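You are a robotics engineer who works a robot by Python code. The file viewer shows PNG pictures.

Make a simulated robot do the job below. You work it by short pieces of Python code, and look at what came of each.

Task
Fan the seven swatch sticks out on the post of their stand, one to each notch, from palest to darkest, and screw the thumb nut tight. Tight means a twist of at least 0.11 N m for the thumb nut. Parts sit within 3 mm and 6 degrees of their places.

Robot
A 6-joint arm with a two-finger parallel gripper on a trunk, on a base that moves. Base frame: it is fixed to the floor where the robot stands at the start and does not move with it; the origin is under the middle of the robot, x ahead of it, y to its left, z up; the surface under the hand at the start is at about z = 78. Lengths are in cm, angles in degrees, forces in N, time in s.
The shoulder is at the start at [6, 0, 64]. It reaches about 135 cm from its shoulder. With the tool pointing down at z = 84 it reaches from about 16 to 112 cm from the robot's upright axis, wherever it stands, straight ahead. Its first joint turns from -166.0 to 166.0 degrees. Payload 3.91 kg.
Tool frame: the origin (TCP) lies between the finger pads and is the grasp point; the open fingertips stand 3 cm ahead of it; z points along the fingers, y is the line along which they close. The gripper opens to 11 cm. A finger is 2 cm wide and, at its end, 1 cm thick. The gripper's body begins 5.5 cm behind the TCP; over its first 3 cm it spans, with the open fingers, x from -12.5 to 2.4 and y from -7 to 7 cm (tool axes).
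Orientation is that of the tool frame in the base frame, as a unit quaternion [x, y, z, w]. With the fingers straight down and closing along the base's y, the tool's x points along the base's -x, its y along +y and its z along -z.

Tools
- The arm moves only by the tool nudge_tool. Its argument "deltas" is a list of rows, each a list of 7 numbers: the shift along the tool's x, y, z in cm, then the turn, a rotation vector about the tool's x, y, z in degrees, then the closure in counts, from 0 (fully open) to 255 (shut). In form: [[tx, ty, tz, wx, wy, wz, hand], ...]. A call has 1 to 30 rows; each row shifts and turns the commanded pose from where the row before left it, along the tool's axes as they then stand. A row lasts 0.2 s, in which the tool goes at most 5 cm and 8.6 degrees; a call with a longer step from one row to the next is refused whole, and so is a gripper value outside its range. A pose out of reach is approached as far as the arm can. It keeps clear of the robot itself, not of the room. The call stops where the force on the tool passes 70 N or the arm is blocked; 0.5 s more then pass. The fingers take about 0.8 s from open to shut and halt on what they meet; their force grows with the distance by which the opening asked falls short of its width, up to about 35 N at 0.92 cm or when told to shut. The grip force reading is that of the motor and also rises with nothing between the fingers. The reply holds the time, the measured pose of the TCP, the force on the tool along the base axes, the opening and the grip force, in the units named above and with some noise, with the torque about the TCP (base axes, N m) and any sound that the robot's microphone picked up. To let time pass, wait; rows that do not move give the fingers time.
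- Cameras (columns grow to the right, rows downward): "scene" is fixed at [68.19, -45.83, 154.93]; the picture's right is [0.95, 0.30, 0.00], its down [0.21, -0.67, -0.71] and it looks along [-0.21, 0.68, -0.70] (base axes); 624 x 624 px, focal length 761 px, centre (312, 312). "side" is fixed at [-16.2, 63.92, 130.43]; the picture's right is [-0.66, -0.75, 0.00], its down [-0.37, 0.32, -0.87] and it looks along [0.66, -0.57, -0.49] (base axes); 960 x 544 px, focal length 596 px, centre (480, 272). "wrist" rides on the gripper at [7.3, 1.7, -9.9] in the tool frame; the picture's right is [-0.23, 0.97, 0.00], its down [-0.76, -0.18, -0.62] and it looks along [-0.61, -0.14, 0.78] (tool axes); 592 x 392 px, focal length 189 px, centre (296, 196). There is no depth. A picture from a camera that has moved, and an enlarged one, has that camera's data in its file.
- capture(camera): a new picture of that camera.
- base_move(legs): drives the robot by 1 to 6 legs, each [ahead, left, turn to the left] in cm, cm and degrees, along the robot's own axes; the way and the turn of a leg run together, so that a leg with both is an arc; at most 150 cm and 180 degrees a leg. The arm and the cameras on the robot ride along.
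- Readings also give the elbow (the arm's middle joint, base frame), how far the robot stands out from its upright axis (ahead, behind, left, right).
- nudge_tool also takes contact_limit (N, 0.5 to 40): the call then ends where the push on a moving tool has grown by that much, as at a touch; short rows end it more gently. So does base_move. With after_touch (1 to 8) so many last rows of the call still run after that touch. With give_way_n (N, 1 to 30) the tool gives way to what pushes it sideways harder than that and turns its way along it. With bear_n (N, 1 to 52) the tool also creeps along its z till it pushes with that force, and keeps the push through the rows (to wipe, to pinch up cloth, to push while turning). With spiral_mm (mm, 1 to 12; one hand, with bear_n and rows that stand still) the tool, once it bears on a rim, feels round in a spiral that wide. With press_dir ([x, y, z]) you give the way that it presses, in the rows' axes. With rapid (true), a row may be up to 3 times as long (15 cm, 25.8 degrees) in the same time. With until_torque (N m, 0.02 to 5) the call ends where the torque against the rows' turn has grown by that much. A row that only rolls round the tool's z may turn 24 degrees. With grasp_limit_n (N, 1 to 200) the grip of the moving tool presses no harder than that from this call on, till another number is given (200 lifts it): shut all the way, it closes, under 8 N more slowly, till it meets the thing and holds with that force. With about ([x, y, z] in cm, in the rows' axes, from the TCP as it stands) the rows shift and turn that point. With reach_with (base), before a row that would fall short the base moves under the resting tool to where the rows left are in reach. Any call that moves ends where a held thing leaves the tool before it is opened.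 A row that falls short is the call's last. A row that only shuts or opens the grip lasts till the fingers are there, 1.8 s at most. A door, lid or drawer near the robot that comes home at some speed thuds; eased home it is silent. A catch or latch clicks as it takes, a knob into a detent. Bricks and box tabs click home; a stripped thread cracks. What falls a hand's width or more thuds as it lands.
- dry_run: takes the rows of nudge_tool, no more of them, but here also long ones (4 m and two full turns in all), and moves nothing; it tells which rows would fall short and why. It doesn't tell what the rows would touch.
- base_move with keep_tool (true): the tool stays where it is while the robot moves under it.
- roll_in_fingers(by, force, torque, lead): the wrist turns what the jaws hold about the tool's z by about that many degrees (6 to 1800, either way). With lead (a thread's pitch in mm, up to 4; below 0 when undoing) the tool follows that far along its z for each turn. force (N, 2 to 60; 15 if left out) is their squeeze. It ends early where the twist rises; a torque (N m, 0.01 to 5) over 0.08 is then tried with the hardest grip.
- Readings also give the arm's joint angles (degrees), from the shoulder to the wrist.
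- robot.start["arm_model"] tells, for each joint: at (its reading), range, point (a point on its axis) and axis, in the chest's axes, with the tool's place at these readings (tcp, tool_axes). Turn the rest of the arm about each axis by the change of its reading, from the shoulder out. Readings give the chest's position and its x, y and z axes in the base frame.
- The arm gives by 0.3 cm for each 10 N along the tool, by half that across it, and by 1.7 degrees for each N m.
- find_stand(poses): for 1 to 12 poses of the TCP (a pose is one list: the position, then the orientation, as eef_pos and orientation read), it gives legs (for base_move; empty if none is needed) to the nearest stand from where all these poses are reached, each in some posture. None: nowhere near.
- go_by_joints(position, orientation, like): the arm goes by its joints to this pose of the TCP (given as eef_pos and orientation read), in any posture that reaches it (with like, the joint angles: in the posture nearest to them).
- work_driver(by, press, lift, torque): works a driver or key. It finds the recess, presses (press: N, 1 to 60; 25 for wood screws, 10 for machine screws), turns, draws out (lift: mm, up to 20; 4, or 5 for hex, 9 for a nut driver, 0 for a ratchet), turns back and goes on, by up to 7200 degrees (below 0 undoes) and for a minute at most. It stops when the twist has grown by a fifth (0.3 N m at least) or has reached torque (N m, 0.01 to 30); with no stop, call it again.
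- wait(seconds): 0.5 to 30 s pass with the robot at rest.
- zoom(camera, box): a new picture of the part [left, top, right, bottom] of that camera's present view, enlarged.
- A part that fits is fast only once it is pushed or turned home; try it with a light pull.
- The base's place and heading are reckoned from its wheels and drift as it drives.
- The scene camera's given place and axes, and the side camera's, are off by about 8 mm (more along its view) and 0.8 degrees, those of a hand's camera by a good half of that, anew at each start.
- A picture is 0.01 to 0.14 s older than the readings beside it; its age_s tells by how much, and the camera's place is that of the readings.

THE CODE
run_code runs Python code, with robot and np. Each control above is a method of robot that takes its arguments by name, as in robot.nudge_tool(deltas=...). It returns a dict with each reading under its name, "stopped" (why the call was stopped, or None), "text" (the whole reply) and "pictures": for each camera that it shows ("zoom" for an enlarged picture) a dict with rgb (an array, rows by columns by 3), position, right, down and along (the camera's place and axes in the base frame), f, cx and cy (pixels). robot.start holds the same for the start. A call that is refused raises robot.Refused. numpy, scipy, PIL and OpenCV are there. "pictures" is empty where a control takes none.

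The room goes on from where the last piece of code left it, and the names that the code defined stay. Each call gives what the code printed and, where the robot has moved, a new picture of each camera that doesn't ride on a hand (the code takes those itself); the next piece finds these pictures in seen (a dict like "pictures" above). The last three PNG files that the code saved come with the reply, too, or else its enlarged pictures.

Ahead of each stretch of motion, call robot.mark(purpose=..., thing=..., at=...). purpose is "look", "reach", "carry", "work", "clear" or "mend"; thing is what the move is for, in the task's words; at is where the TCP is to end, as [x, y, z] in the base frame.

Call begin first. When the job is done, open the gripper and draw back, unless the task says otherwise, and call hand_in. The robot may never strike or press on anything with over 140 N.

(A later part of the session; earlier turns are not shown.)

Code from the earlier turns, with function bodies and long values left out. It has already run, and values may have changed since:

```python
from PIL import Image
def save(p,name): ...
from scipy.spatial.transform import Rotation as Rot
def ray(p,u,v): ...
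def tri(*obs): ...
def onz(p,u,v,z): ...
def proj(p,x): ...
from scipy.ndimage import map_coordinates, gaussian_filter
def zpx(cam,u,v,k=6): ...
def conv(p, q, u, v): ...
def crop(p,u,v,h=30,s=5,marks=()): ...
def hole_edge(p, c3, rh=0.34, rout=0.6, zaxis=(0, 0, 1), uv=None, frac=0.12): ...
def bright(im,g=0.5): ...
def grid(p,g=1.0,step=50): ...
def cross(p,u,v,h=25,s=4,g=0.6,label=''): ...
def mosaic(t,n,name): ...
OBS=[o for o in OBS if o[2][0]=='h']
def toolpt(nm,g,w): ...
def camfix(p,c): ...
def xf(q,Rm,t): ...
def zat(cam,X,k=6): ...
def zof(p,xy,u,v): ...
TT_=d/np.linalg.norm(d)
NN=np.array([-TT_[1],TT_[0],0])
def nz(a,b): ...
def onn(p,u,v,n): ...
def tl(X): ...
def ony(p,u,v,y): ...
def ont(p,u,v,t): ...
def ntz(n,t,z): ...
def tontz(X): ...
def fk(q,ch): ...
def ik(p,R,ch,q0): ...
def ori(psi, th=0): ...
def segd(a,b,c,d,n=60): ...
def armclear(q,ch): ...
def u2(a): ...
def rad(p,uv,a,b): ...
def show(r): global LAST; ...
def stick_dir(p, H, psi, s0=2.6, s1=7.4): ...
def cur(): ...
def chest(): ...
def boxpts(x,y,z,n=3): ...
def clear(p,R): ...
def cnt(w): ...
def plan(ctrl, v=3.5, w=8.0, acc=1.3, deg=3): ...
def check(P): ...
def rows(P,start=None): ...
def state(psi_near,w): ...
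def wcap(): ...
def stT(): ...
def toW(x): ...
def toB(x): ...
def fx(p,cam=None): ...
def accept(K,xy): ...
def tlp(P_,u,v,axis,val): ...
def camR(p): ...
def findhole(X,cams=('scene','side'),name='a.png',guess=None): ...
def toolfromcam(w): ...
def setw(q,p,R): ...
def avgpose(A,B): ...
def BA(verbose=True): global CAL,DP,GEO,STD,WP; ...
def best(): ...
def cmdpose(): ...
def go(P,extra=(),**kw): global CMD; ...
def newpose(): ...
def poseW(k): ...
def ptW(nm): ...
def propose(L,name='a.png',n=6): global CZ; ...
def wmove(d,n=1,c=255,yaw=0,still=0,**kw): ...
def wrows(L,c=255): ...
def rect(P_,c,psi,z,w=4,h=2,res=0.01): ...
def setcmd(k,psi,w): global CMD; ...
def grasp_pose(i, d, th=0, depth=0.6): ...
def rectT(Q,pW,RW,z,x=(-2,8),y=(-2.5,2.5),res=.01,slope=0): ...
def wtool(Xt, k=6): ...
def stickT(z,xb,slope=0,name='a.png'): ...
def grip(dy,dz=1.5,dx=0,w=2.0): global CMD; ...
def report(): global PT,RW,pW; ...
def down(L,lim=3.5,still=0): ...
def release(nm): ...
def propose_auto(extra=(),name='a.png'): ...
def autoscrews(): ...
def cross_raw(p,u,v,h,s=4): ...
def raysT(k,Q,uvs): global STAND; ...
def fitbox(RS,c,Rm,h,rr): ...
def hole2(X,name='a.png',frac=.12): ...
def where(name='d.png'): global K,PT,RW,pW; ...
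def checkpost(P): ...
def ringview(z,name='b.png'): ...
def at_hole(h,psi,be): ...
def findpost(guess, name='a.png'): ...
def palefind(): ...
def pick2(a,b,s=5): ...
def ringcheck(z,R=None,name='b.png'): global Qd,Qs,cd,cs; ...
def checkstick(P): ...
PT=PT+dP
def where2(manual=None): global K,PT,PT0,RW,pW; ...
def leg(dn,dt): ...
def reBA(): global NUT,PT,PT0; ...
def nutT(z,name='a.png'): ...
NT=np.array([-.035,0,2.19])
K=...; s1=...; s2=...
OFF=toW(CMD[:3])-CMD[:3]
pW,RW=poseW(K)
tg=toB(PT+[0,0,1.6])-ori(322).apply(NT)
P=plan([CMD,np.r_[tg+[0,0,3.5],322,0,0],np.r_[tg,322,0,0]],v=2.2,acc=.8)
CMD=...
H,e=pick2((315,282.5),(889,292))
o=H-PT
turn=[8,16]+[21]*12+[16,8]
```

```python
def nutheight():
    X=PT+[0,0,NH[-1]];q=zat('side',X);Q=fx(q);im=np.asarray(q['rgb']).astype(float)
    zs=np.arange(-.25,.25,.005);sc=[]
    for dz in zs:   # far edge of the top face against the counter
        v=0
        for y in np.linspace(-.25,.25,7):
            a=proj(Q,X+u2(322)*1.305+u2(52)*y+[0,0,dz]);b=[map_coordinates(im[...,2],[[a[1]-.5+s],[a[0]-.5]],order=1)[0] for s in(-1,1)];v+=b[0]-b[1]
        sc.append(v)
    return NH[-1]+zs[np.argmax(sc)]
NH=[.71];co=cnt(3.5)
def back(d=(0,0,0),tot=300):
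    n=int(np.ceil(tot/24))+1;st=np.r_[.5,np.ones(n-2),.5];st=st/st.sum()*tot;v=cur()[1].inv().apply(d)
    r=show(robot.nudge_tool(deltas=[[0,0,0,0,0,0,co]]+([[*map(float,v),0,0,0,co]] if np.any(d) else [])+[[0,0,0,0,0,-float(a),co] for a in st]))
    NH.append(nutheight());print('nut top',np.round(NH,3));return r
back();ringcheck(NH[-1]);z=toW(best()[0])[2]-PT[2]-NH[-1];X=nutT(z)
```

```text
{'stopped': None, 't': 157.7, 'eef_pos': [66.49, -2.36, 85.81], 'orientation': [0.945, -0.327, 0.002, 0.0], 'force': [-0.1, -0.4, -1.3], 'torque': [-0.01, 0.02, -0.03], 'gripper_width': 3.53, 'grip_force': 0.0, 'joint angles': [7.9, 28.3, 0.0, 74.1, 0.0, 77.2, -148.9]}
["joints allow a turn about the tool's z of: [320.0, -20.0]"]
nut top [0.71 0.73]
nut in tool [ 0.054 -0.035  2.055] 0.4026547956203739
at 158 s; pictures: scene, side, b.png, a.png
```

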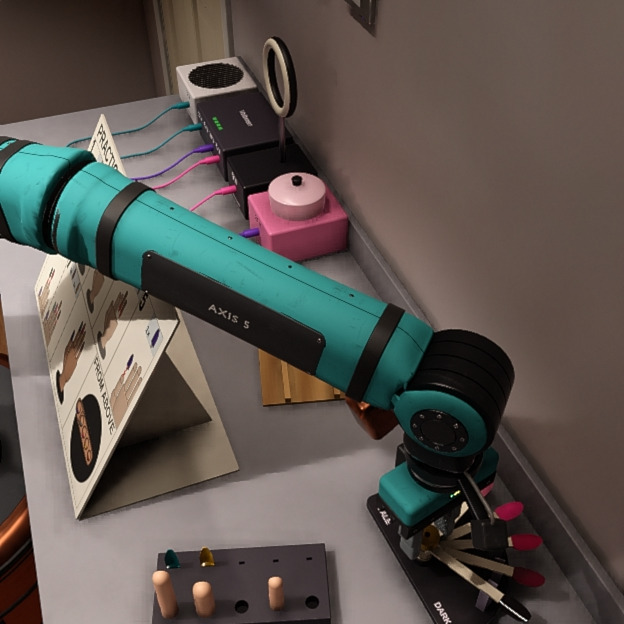

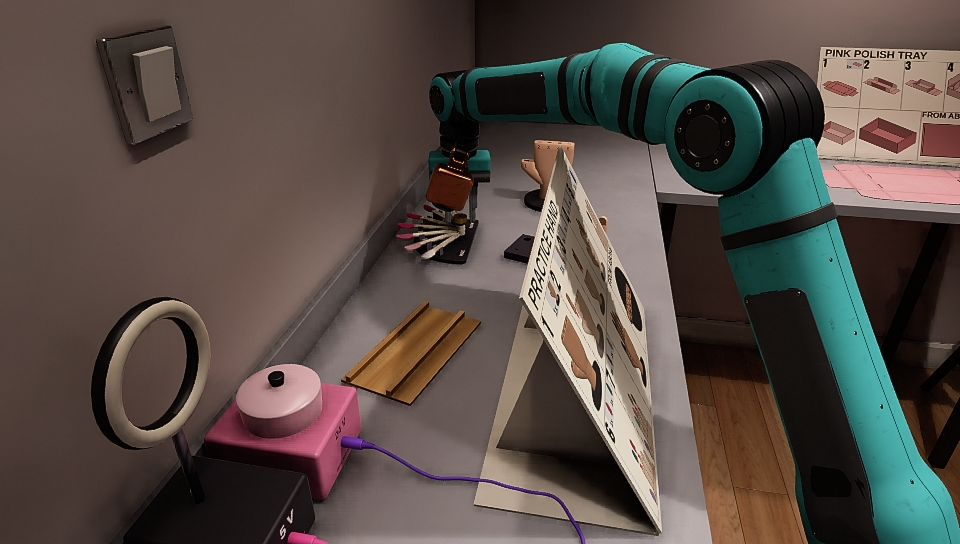

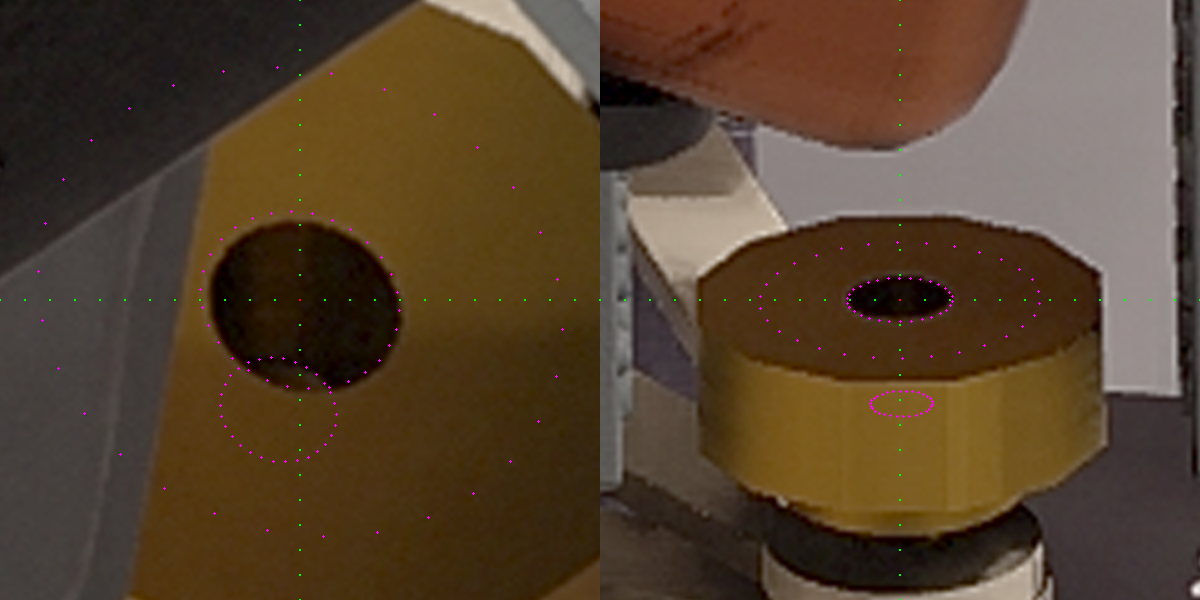

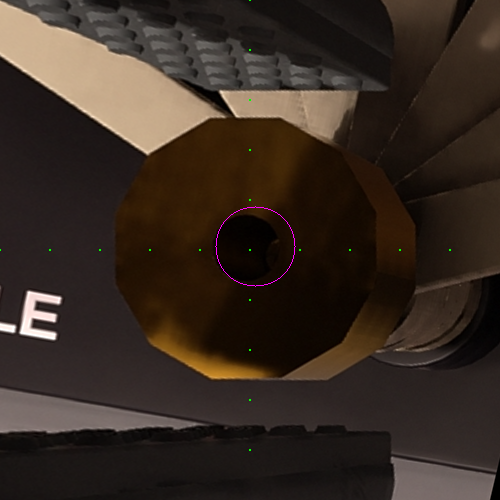

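```python
def stroke(tot=300,step=24,ut=.09,f=10):
    n=int(np.ceil(tot/step))+1;st=np.r_[.5,np.ones(n-2),.5];st=st/st.sum()*tot
    return show(robot.nudge_tool(deltas=[[0,0,0,0,0,0,255]]+[[0,0,float(a/3600),0,0,float(a),255] for a in st],until_torque=ut,grasp_limit_n=f))
for i in range(4):
    r=stroke()
    if r['stopped'] or np.linalg.norm(r['force'])>8: break
    r=back(d=(0,0,.08) if i==0 else (0,0,0))
    if r['stopped'] or not(.05<NH[-2]-NH[-1]<.12) or NH[-1]<.36: break
ringcheck(NH[-1]);z=toW(best()[0])[2]-PT[2]-NH[-1];print(z)
try: X=nutT(z)
except Exception as e: print(e)
```

```text
{'stopped': None, 't': 162.0, 'eef_pos': [66.42, -2.17, 85.68], 'orientation': [0.982, 0.189, -0.001, 0.0], 'force': [0.2, 2.4, 1.0], 'torque': [0.03, -0.02, -0.03], 'gripper_width': 2.56, 'grip_force': 9.5, 'joint angles': [7.8, 28.5, 0.0, 73.9, 0.0, 77.5, 151.2]}
["joints allow a turn about the tool's z of: [20.0, -320.0]"]
{'stopped': None, 't': 165.9, 'eef_pos': [66.39, -2.31, 85.82], 'orientation': [0.945, -0.326, 0.0, -0.002], 'force': [-0.9, 0.0, 0.0], 'torque': [0.03, 0.01, 0.0], 'gripper_width': 3.49, 'grip_force': 0.1, 'joint angles': [8.0, 28.4, 0.0, 74.0, 0.3, 77.3, -149.2]}
["joints allow a turn about the tool's z of: [320.0, -20.0]"]
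nut top [0.71  0.73  0.655]
{'stopped': None, 't': 170.3, 'eef_pos': [66.41, -2.11, 85.68], 'orientation': [0.982, 0.188, -0.001, 0.0], 'force': [-0.1, 3.3, 0.9], 'torque': [0.17, 0.01, 0.02], 'gripper_width': 2.57, 'grip_force': 9.4, 'joint angles': [7.9, 28.4, 0.0, 73.9, 0.1, 77.5, 151.3]}
["joints allow a turn about the tool's z of: [20.0, -320.0]"]
{'stopped': None, 't': 174.2, 'eef_pos': [66.53, -2.18, 85.62], 'orientation': [0.946, -0.325, 0.001, 0.0], 'force': [-0.7, -0.8, 0.0], 'torque': [0.0, -0.01, 0.0], 'gripper_width': 3.49, 'grip_force': 0.3, 'joint angles': [7.9, 28.3, 0.0, 74.1, 0.0, 77.2, -148.9]}
["joints allow a turn about the tool's z of: [320.0, -20.0]"]
nut top [0.71  0.73  0.655 0.58 ]
{'stopped': None, 't': 178.5, 'eef_pos': [66.47, -2.26, 85.6], 'orientation': [0.982, 0.187, 0.001, 0.0], 'force': [-4.9, 2.4, 2.7], 'torque': [0.04, 0.12, 0.02], 'gripper_width': 2.58, 'grip_force': 9.4, 'joint angles': [7.9, 28.4, 0.0, 74.2, 0.1, 77.2, 151.4]}
["joints allow a turn about the tool's z of: [20.0, -320.0]"]
{'stopped': None, 't': 182.8, 'eef_pos': [66.52, -2.17, 85.61], 'orientation': [0.945, -0.326, 0.0, 0.0], 'force': [-1.0, 0.3, 0.2], 'torque': [0.01, 0.0, 0.03], 'gripper_width': 3.48, 'grip_force': 0.1, 'joint angles': [7.9, 28.4, 0.0, 74.1, 0.0, 77.2, -149.0]}
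["joints allow a turn about the tool's z of: [320.0, -20.0]"]
nut top [0.71  0.73  0.655 0.58  0.48 ]
{'stopped': 'stopped in row 14: the torque grew by the amount asked; the commanded pose is now the measured one', 't': 186.6, 'eef_pos': [66.3, -2.17, 85.35], 'orientation': [0.703, 0.711, 0.0, -0.001], 'force': [-3.2, 1.7, 0.2], 'torque': [0.01, 0.09, 0.01], 'gripper_width': 2.59, 'grip_force': 7.2, 'joint angles': [7.9, 28.5, 0.0, 74.2, 0.1, 77.3, 82.3]}
["joints allow a turn about the tool's z of: [90.0, -250.0]", 'stopped in row 14: the torque grew by the amount asked; the commanded pose is now the measured one']
1.9588902995063113
nut in tool [-0.051  0.035  1.959] 0.3807309150669426
at 187 s; pictures: scene, side, b.png, a.png
```

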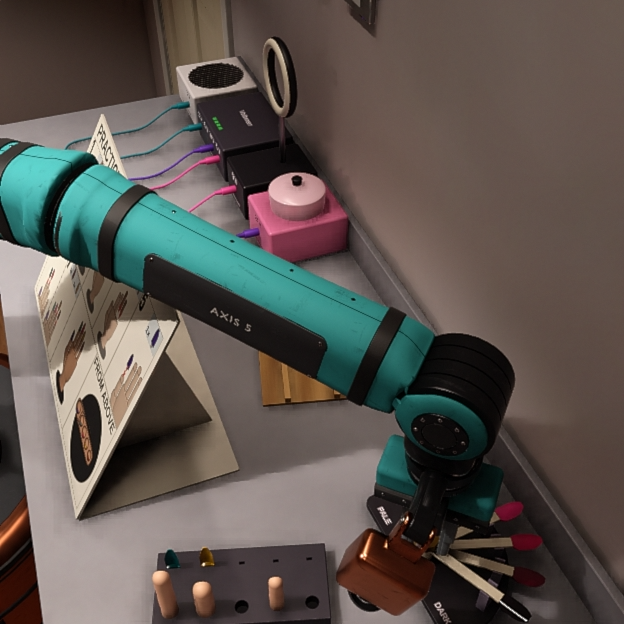

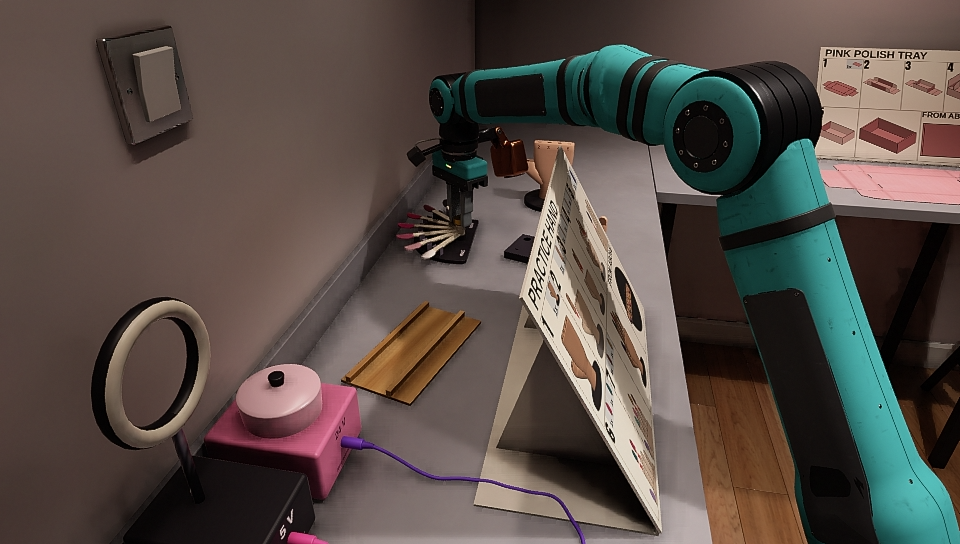

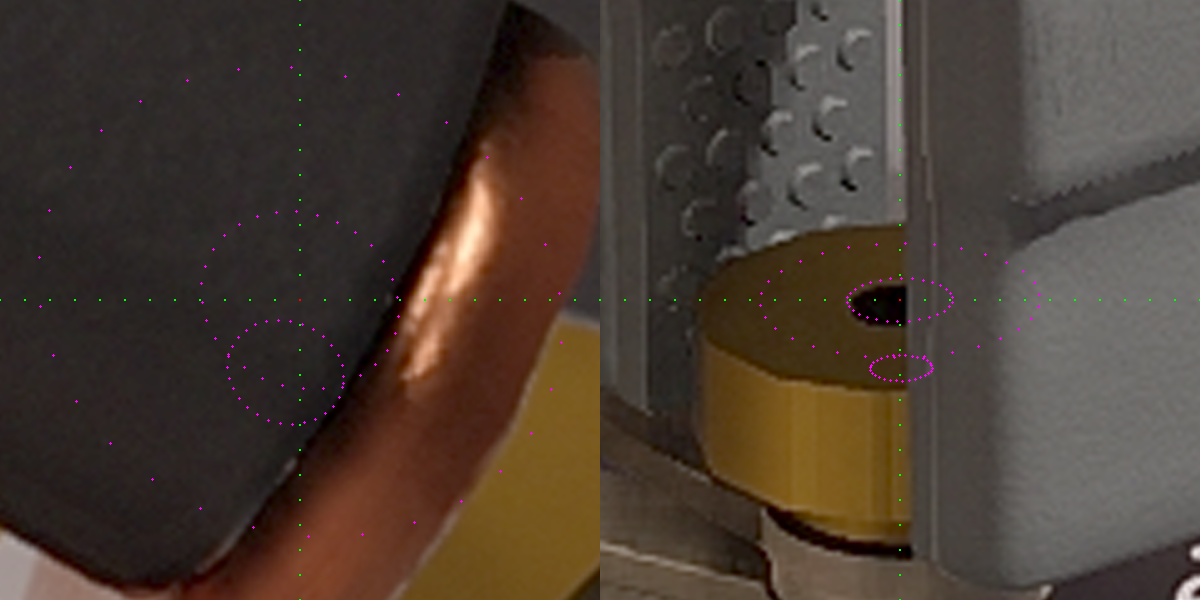

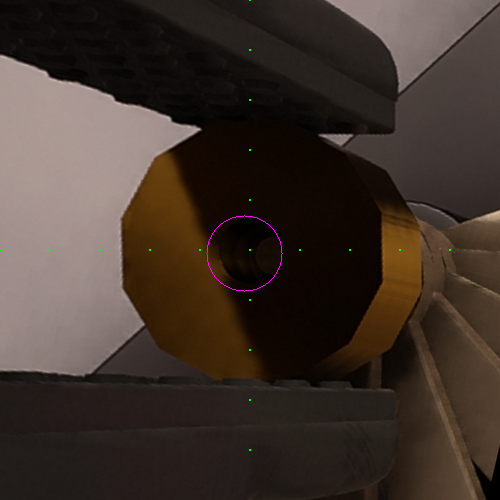

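```python
v=cur()[1].inv().apply([-.03,.02,0])
r=show(robot.nudge_tool(deltas=[[*map(float,v),0,0,3,255]]+[[0,0,a/3600,0,0,a,255] for a in [4,5,6,8,8,8,8,8,7,4]],until_torque=.09,grasp_limit_n=10))
ringcheck(.42)
try: X=nutT(2.03)
except Exception as e: print(e)
```

```text
{'stopped': 'stopped in row 3: the torque grew by the amount asked; the commanded pose is now the measured one', 't': 187.5, 'eef_pos': [66.28, -2.14, 85.37], 'orientation': [0.709, 0.705, 0.004, 0.001], 'force': [1.3, -0.6, 0.0], 'torque': [-0.02, -0.02, -0.02], 'gripper_width': 2.58, 'grip_force': 10.2, 'joint angles': [7.9, 28.2, 0.0, 74.5, 0.4, 76.7, 83.4]}
["joints allow a turn about the tool's z of: [90.0, -250.0]", 'stopped in row 3: the torque grew by the amount asked; the commanded pose is now the measured one']
nut in tool [-0.071  0.014  2.03 ] 0.34004450713759754
at 188 s; pictures: scene, side, b.png, a.png
```

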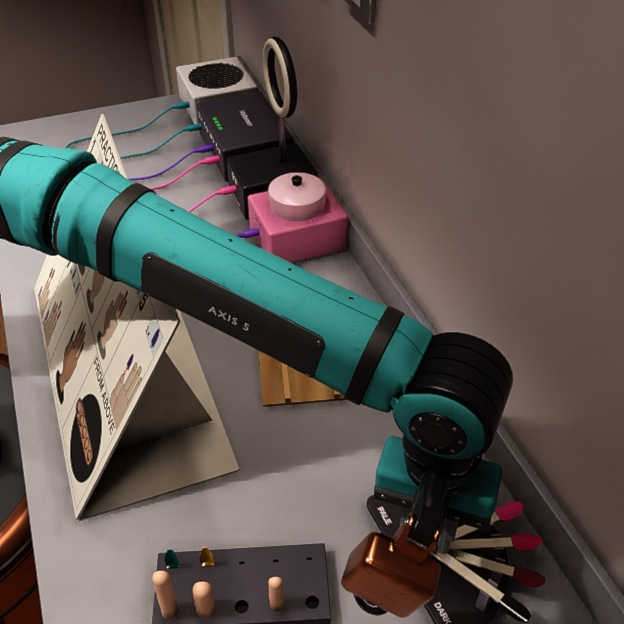

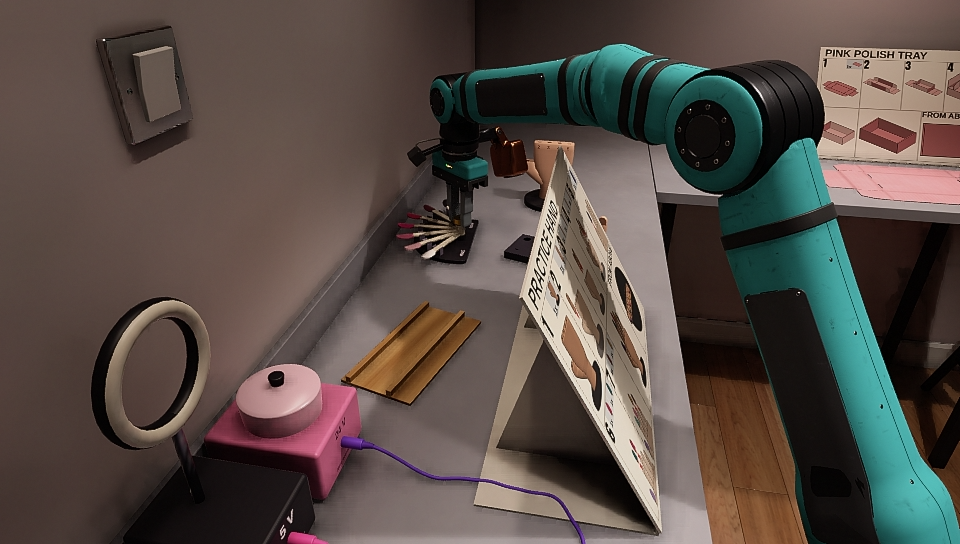

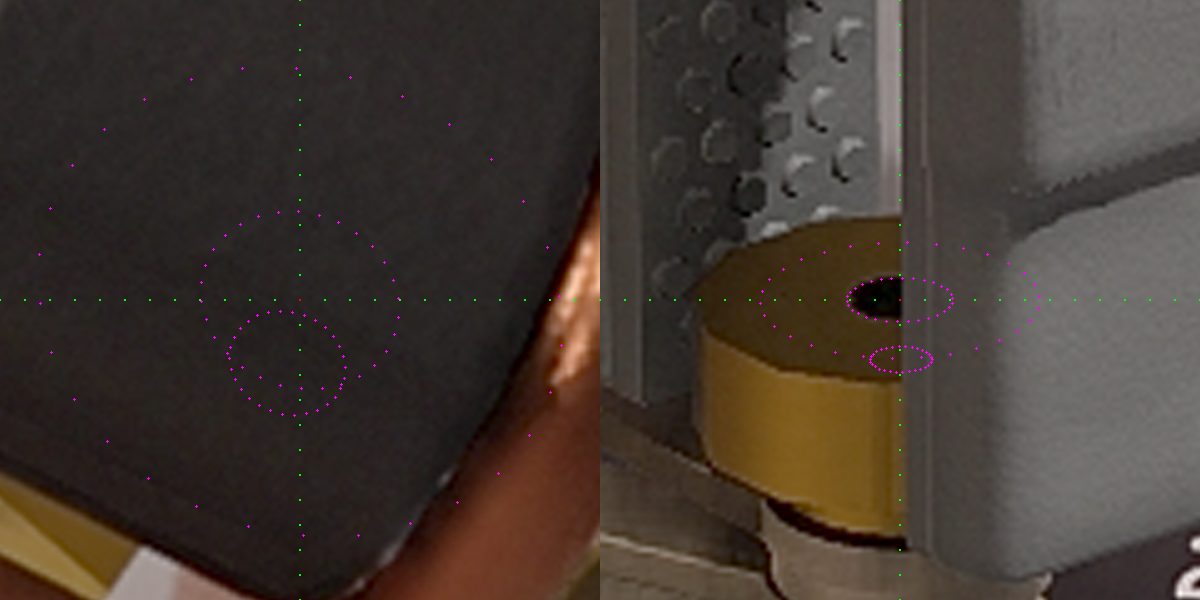

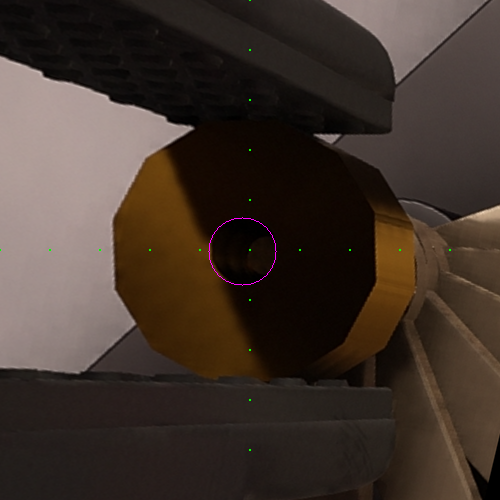

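```python
for i in range(6):
    r=show(robot.nudge_tool(deltas=[[0,0,0,0,0,1.5,255],[0,0,0,0,0,1.5,255],[0,0,0,0,0,0,255]],grasp_limit_n=25))
    if r['stopped'] or r['torque'][2]>.125 or 'sound' in r['text']: break
try: X=nutT(2.03)
except Exception as e: print(e)
```

```text
{'stopped': None, 't': 188.3, 'eef_pos': [66.28, -2.13, 85.37], 'orientation': [0.723, 0.691, 0.003, -0.001], 'force': [3.1, -1.5, -0.2], 'torque': [-0.03, -0.03, 0.15], 'gripper_width': 2.53, 'grip_force': 19.5, 'joint angles': [7.9, 28.2, 0.0, 74.5, 0.4, 76.7, 85.4]}
["joints allow a turn about the tool's z of: [80.0, -250.0]"]
nut in tool [-0.066  0.005  2.03 ] 0.3344223522296472
at 188 s; pictures: scene, side, a.png
```

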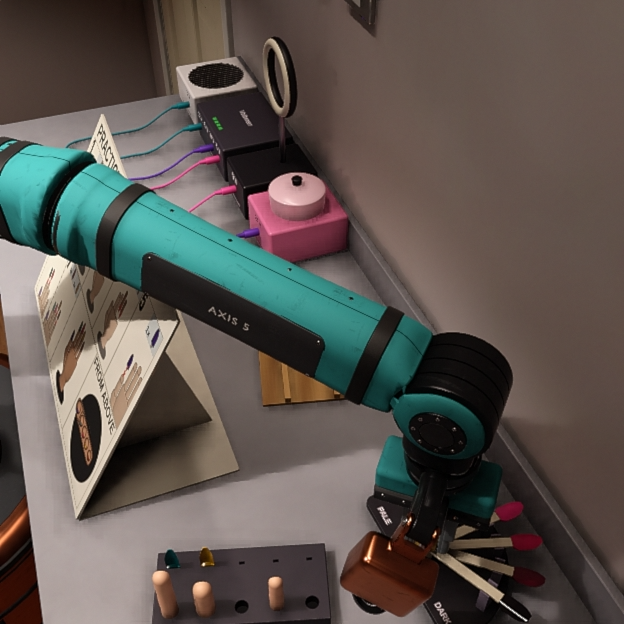

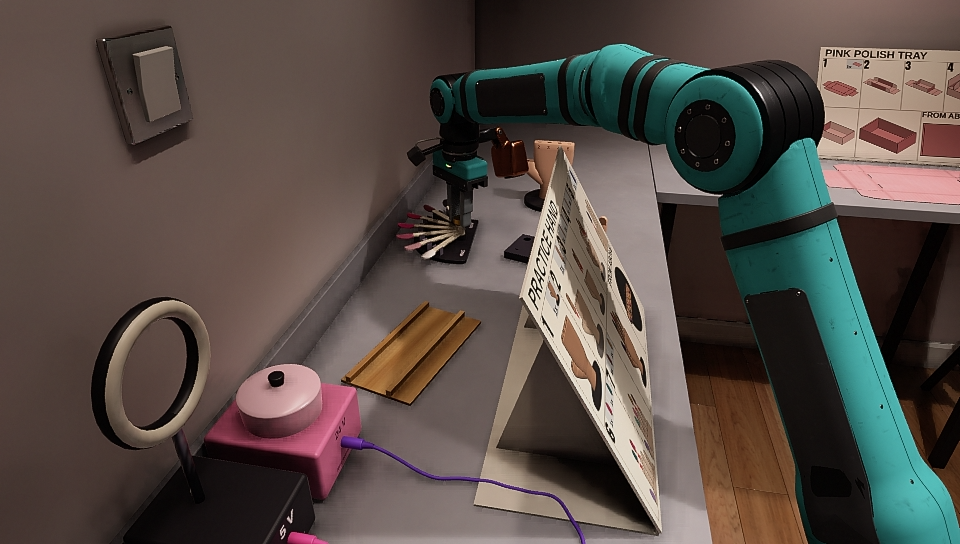

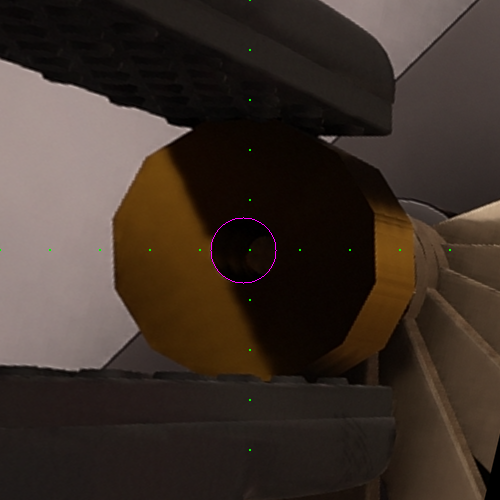

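```python
r=show(robot.nudge_tool(deltas=[[0,0,0,0,0,1.5,255],[0,0,0,0,0,1.5,255],[0,0,0,0,0,0,255]]))
T=[r['torque'][2]]
for i in range(2): T.append(show(robot.wait(seconds=.5))['torque'][2])
print(T,np.mean(T))
try: X=nutT(2.03)
except Exception as e: print(e)
PALE0=WP['pale'].copy();palefind();ringcheck(.42)
```

```text
{'stopped': None, 't': 189.2, 'eef_pos': [66.28, -2.13, 85.37], 'orientation': [0.74, 0.672, 0.005, -0.001], 'force': [2.1, 0.6, 1.6], 'torque': [-0.05, -0.07, 0.16], 'gripper_width': 2.53, 'grip_force': 19.9, 'joint angles': [7.9, 28.2, 0.0, 74.5, 0.4, 76.7, 88.5]}
["joints allow a turn about the tool's z of: [80.0, -260.0]"]
{'stopped': None, 't': 189.7, 'eef_pos': [66.28, -2.13, 85.37], 'orientation': [0.742, 0.671, 0.005, -0.001], 'force': [1.4, 0.1, 1.4], 'torque': [-0.04, -0.04, 0.18], 'gripper_width': 2.53, 'grip_force': 20.4, 'joint angles': [7.9, 28.2, 0.0, 74.5, 0.4, 76.6, 88.6]}
['mean force: [2.34, -0.29, 1.23]']
{'stopped': None, 't': 190.2, 'eef_pos': [66.28, -2.13, 85.37], 'orientation': [0.742, 0.671, 0.005, -0.001], 'force': [2.6, 0.2, 1.4], 'torque': [-0.04, -0.05, 0.17], 'gripper_width': 2.53, 'grip_force': 20.2, 'joint angles': [7.9, 28.2, 0.0, 74.5, 0.4, 76.6, 88.6]}
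['mean force: [2.17, -0.13, 1.55]']
[0.16, 0.18, 0.17] 0.17
nut in tool [-0.062  0.001  2.03 ] 0.3328952909450787
0.96804696 6.312631359998927 6.348492051414604 turn 0.6279684611401933
at 190 s; pictures: scene, side, a.png, b.png
```

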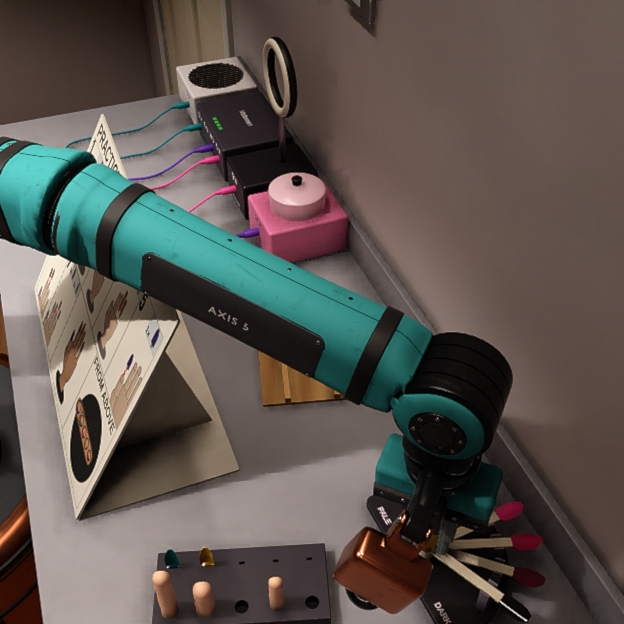

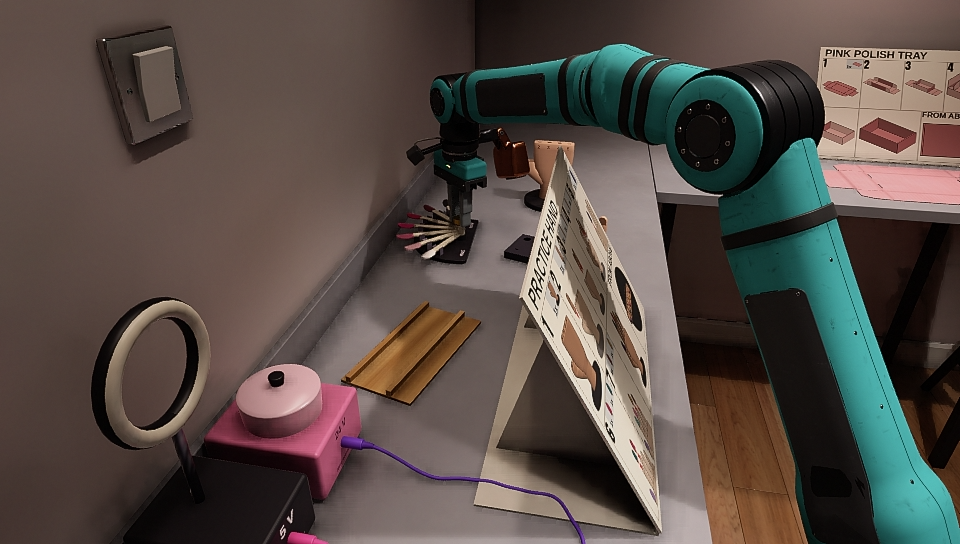

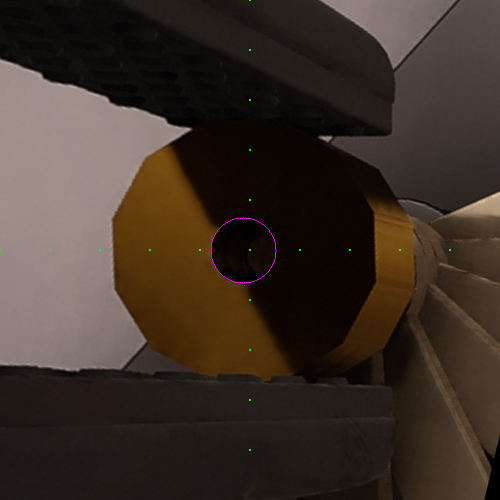

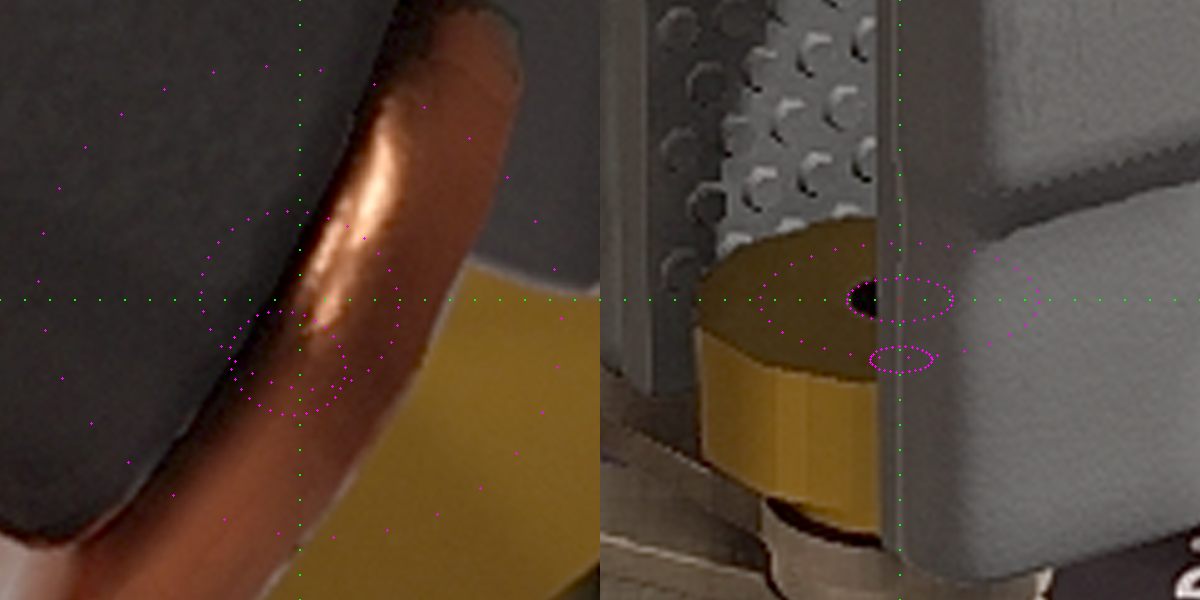

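```python
CMD=state(84,4.0);print(CMD)
e=CMD[:3]+[0,0,14]-NN*3-TT_*5
robot.mark(purpose='clear',thing='thumb nut',at=list(e))
r=show(robot.nudge_tool(deltas=[[0,0,0,0,0,0,cnt(4.0)]]))
P=plan([CMD,CMD+[0,0,7,0,0,2],np.r_[e,CMD[3],0,11]])
if check(P)>1.5: r=go(P)
a=zat('scene',PT+[4,2,-2],3.2);save(a,'a.png');b=zat('side',PT+[4,3,-1],8);Image.fromarray(bright(b['rgb'],.7)).save('b.png')
q=zat('side',PT);Image.fromarray(cross(q,*proj(fx(q),PT-[0,0,.9]),h=60,s=7)).save('c.png')
```

```text
[66.28  -2.13  85.37  84.248  0.502  4.   ]
{'stopped': None, 't': 190.7, 'eef_pos': [66.26, -2.21, 85.31], 'orientation': [0.742, 0.671, 0.005, -0.001], 'force': [0.2, 0.1, 0.6], 'torque': [-0.01, -0.02, -0.02], 'gripper_width': 4.05, 'grip_force': 0.0, 'joint angles': [8.0, 28.3, 0.0, 74.5, 0.4, 76.7, 88.6]}
['mean force: [0.52, 0.2, 0.2]', "joints allow a turn about the tool's z of: [80.0, -260.0]"]
7 rows; clear {'wall': 6.5, 'fingers': 5.3, 'hand': 5.1, 'forearm': 3.8} J [ 7. 22. 70. -0. 78. 89.] [ 8. 28. 74.  0. 88. 90.]
{'stopped': None, 't': 192.6, 'eef_pos': [60.98, 0.05, 99.49], 'orientation': [0.741, 0.672, 0.003, 0.003], 'force': [-0.2, -0.4, -0.5], 'torque': [-0.03, -0.01, 0.0], 'gripper_width': 10.99, 'grip_force': 0.1, 'joint angles': [6.8, 21.5, 0.0, 70.2, -0.1, 87.5, 89.9]}
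["joints allow a turn about the tool's z of: [80.0, -260.0]"]
cmd [60.836 -0.042 99.37  84.248  0.    11.   ] meas-cmd [0.144 0.092 0.12 ]
at 193 s; pictures: scene, side, a.png, b.png, c.png
```

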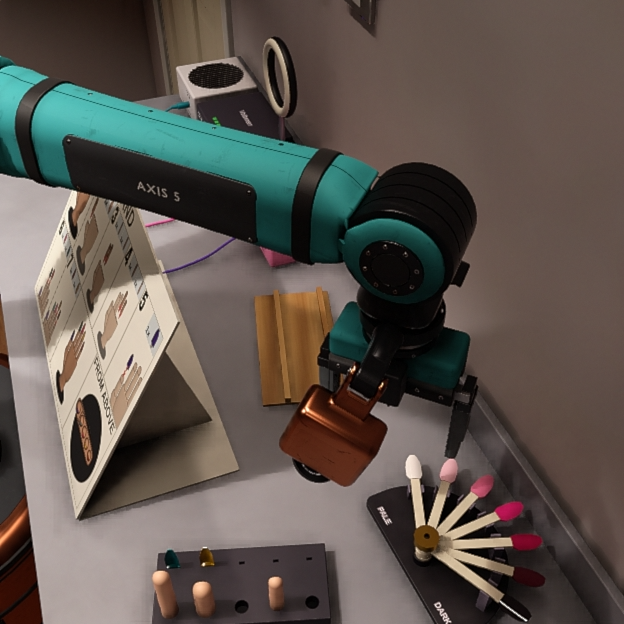

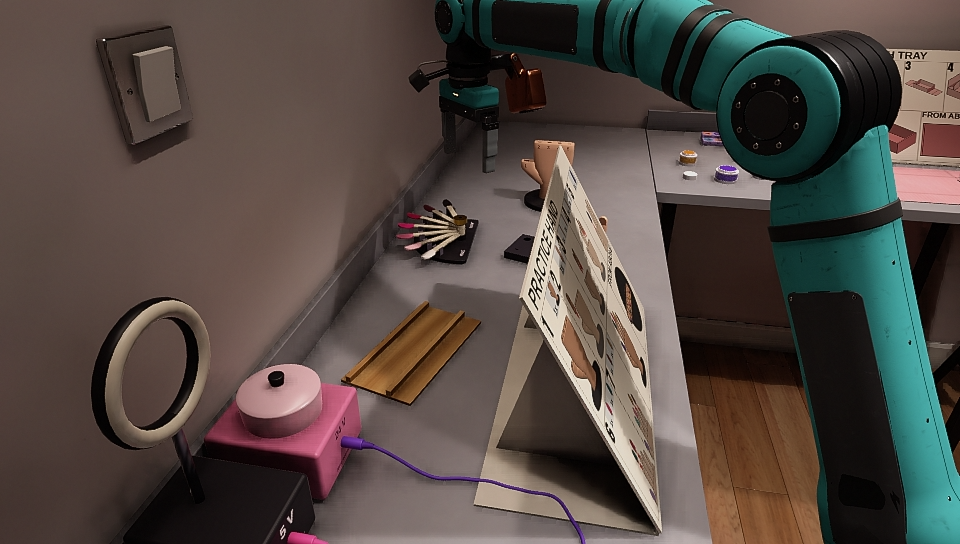

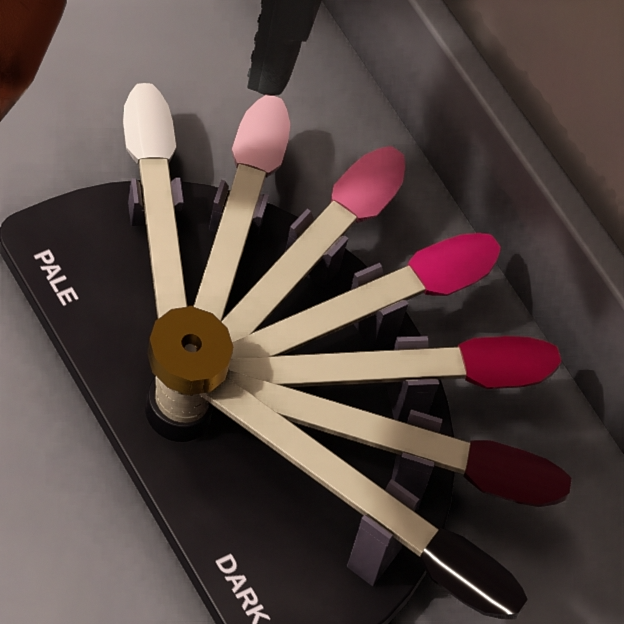

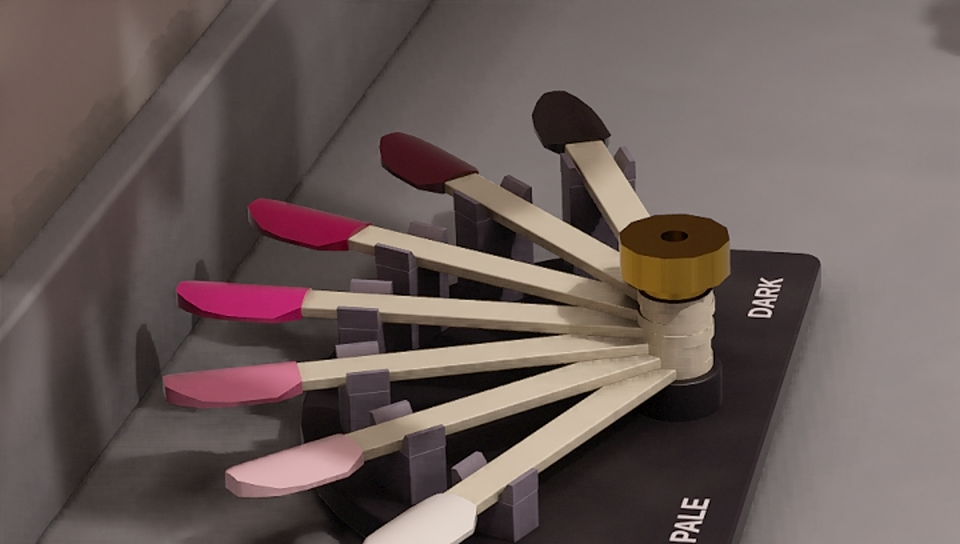

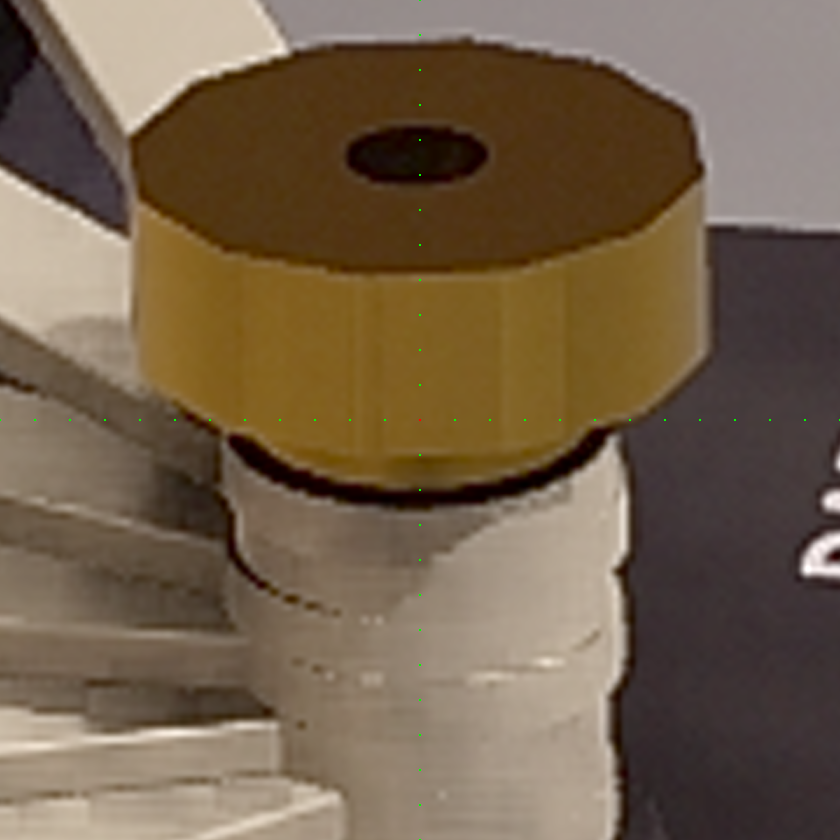

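Request:
hand_in()

```text
Handed in.
```

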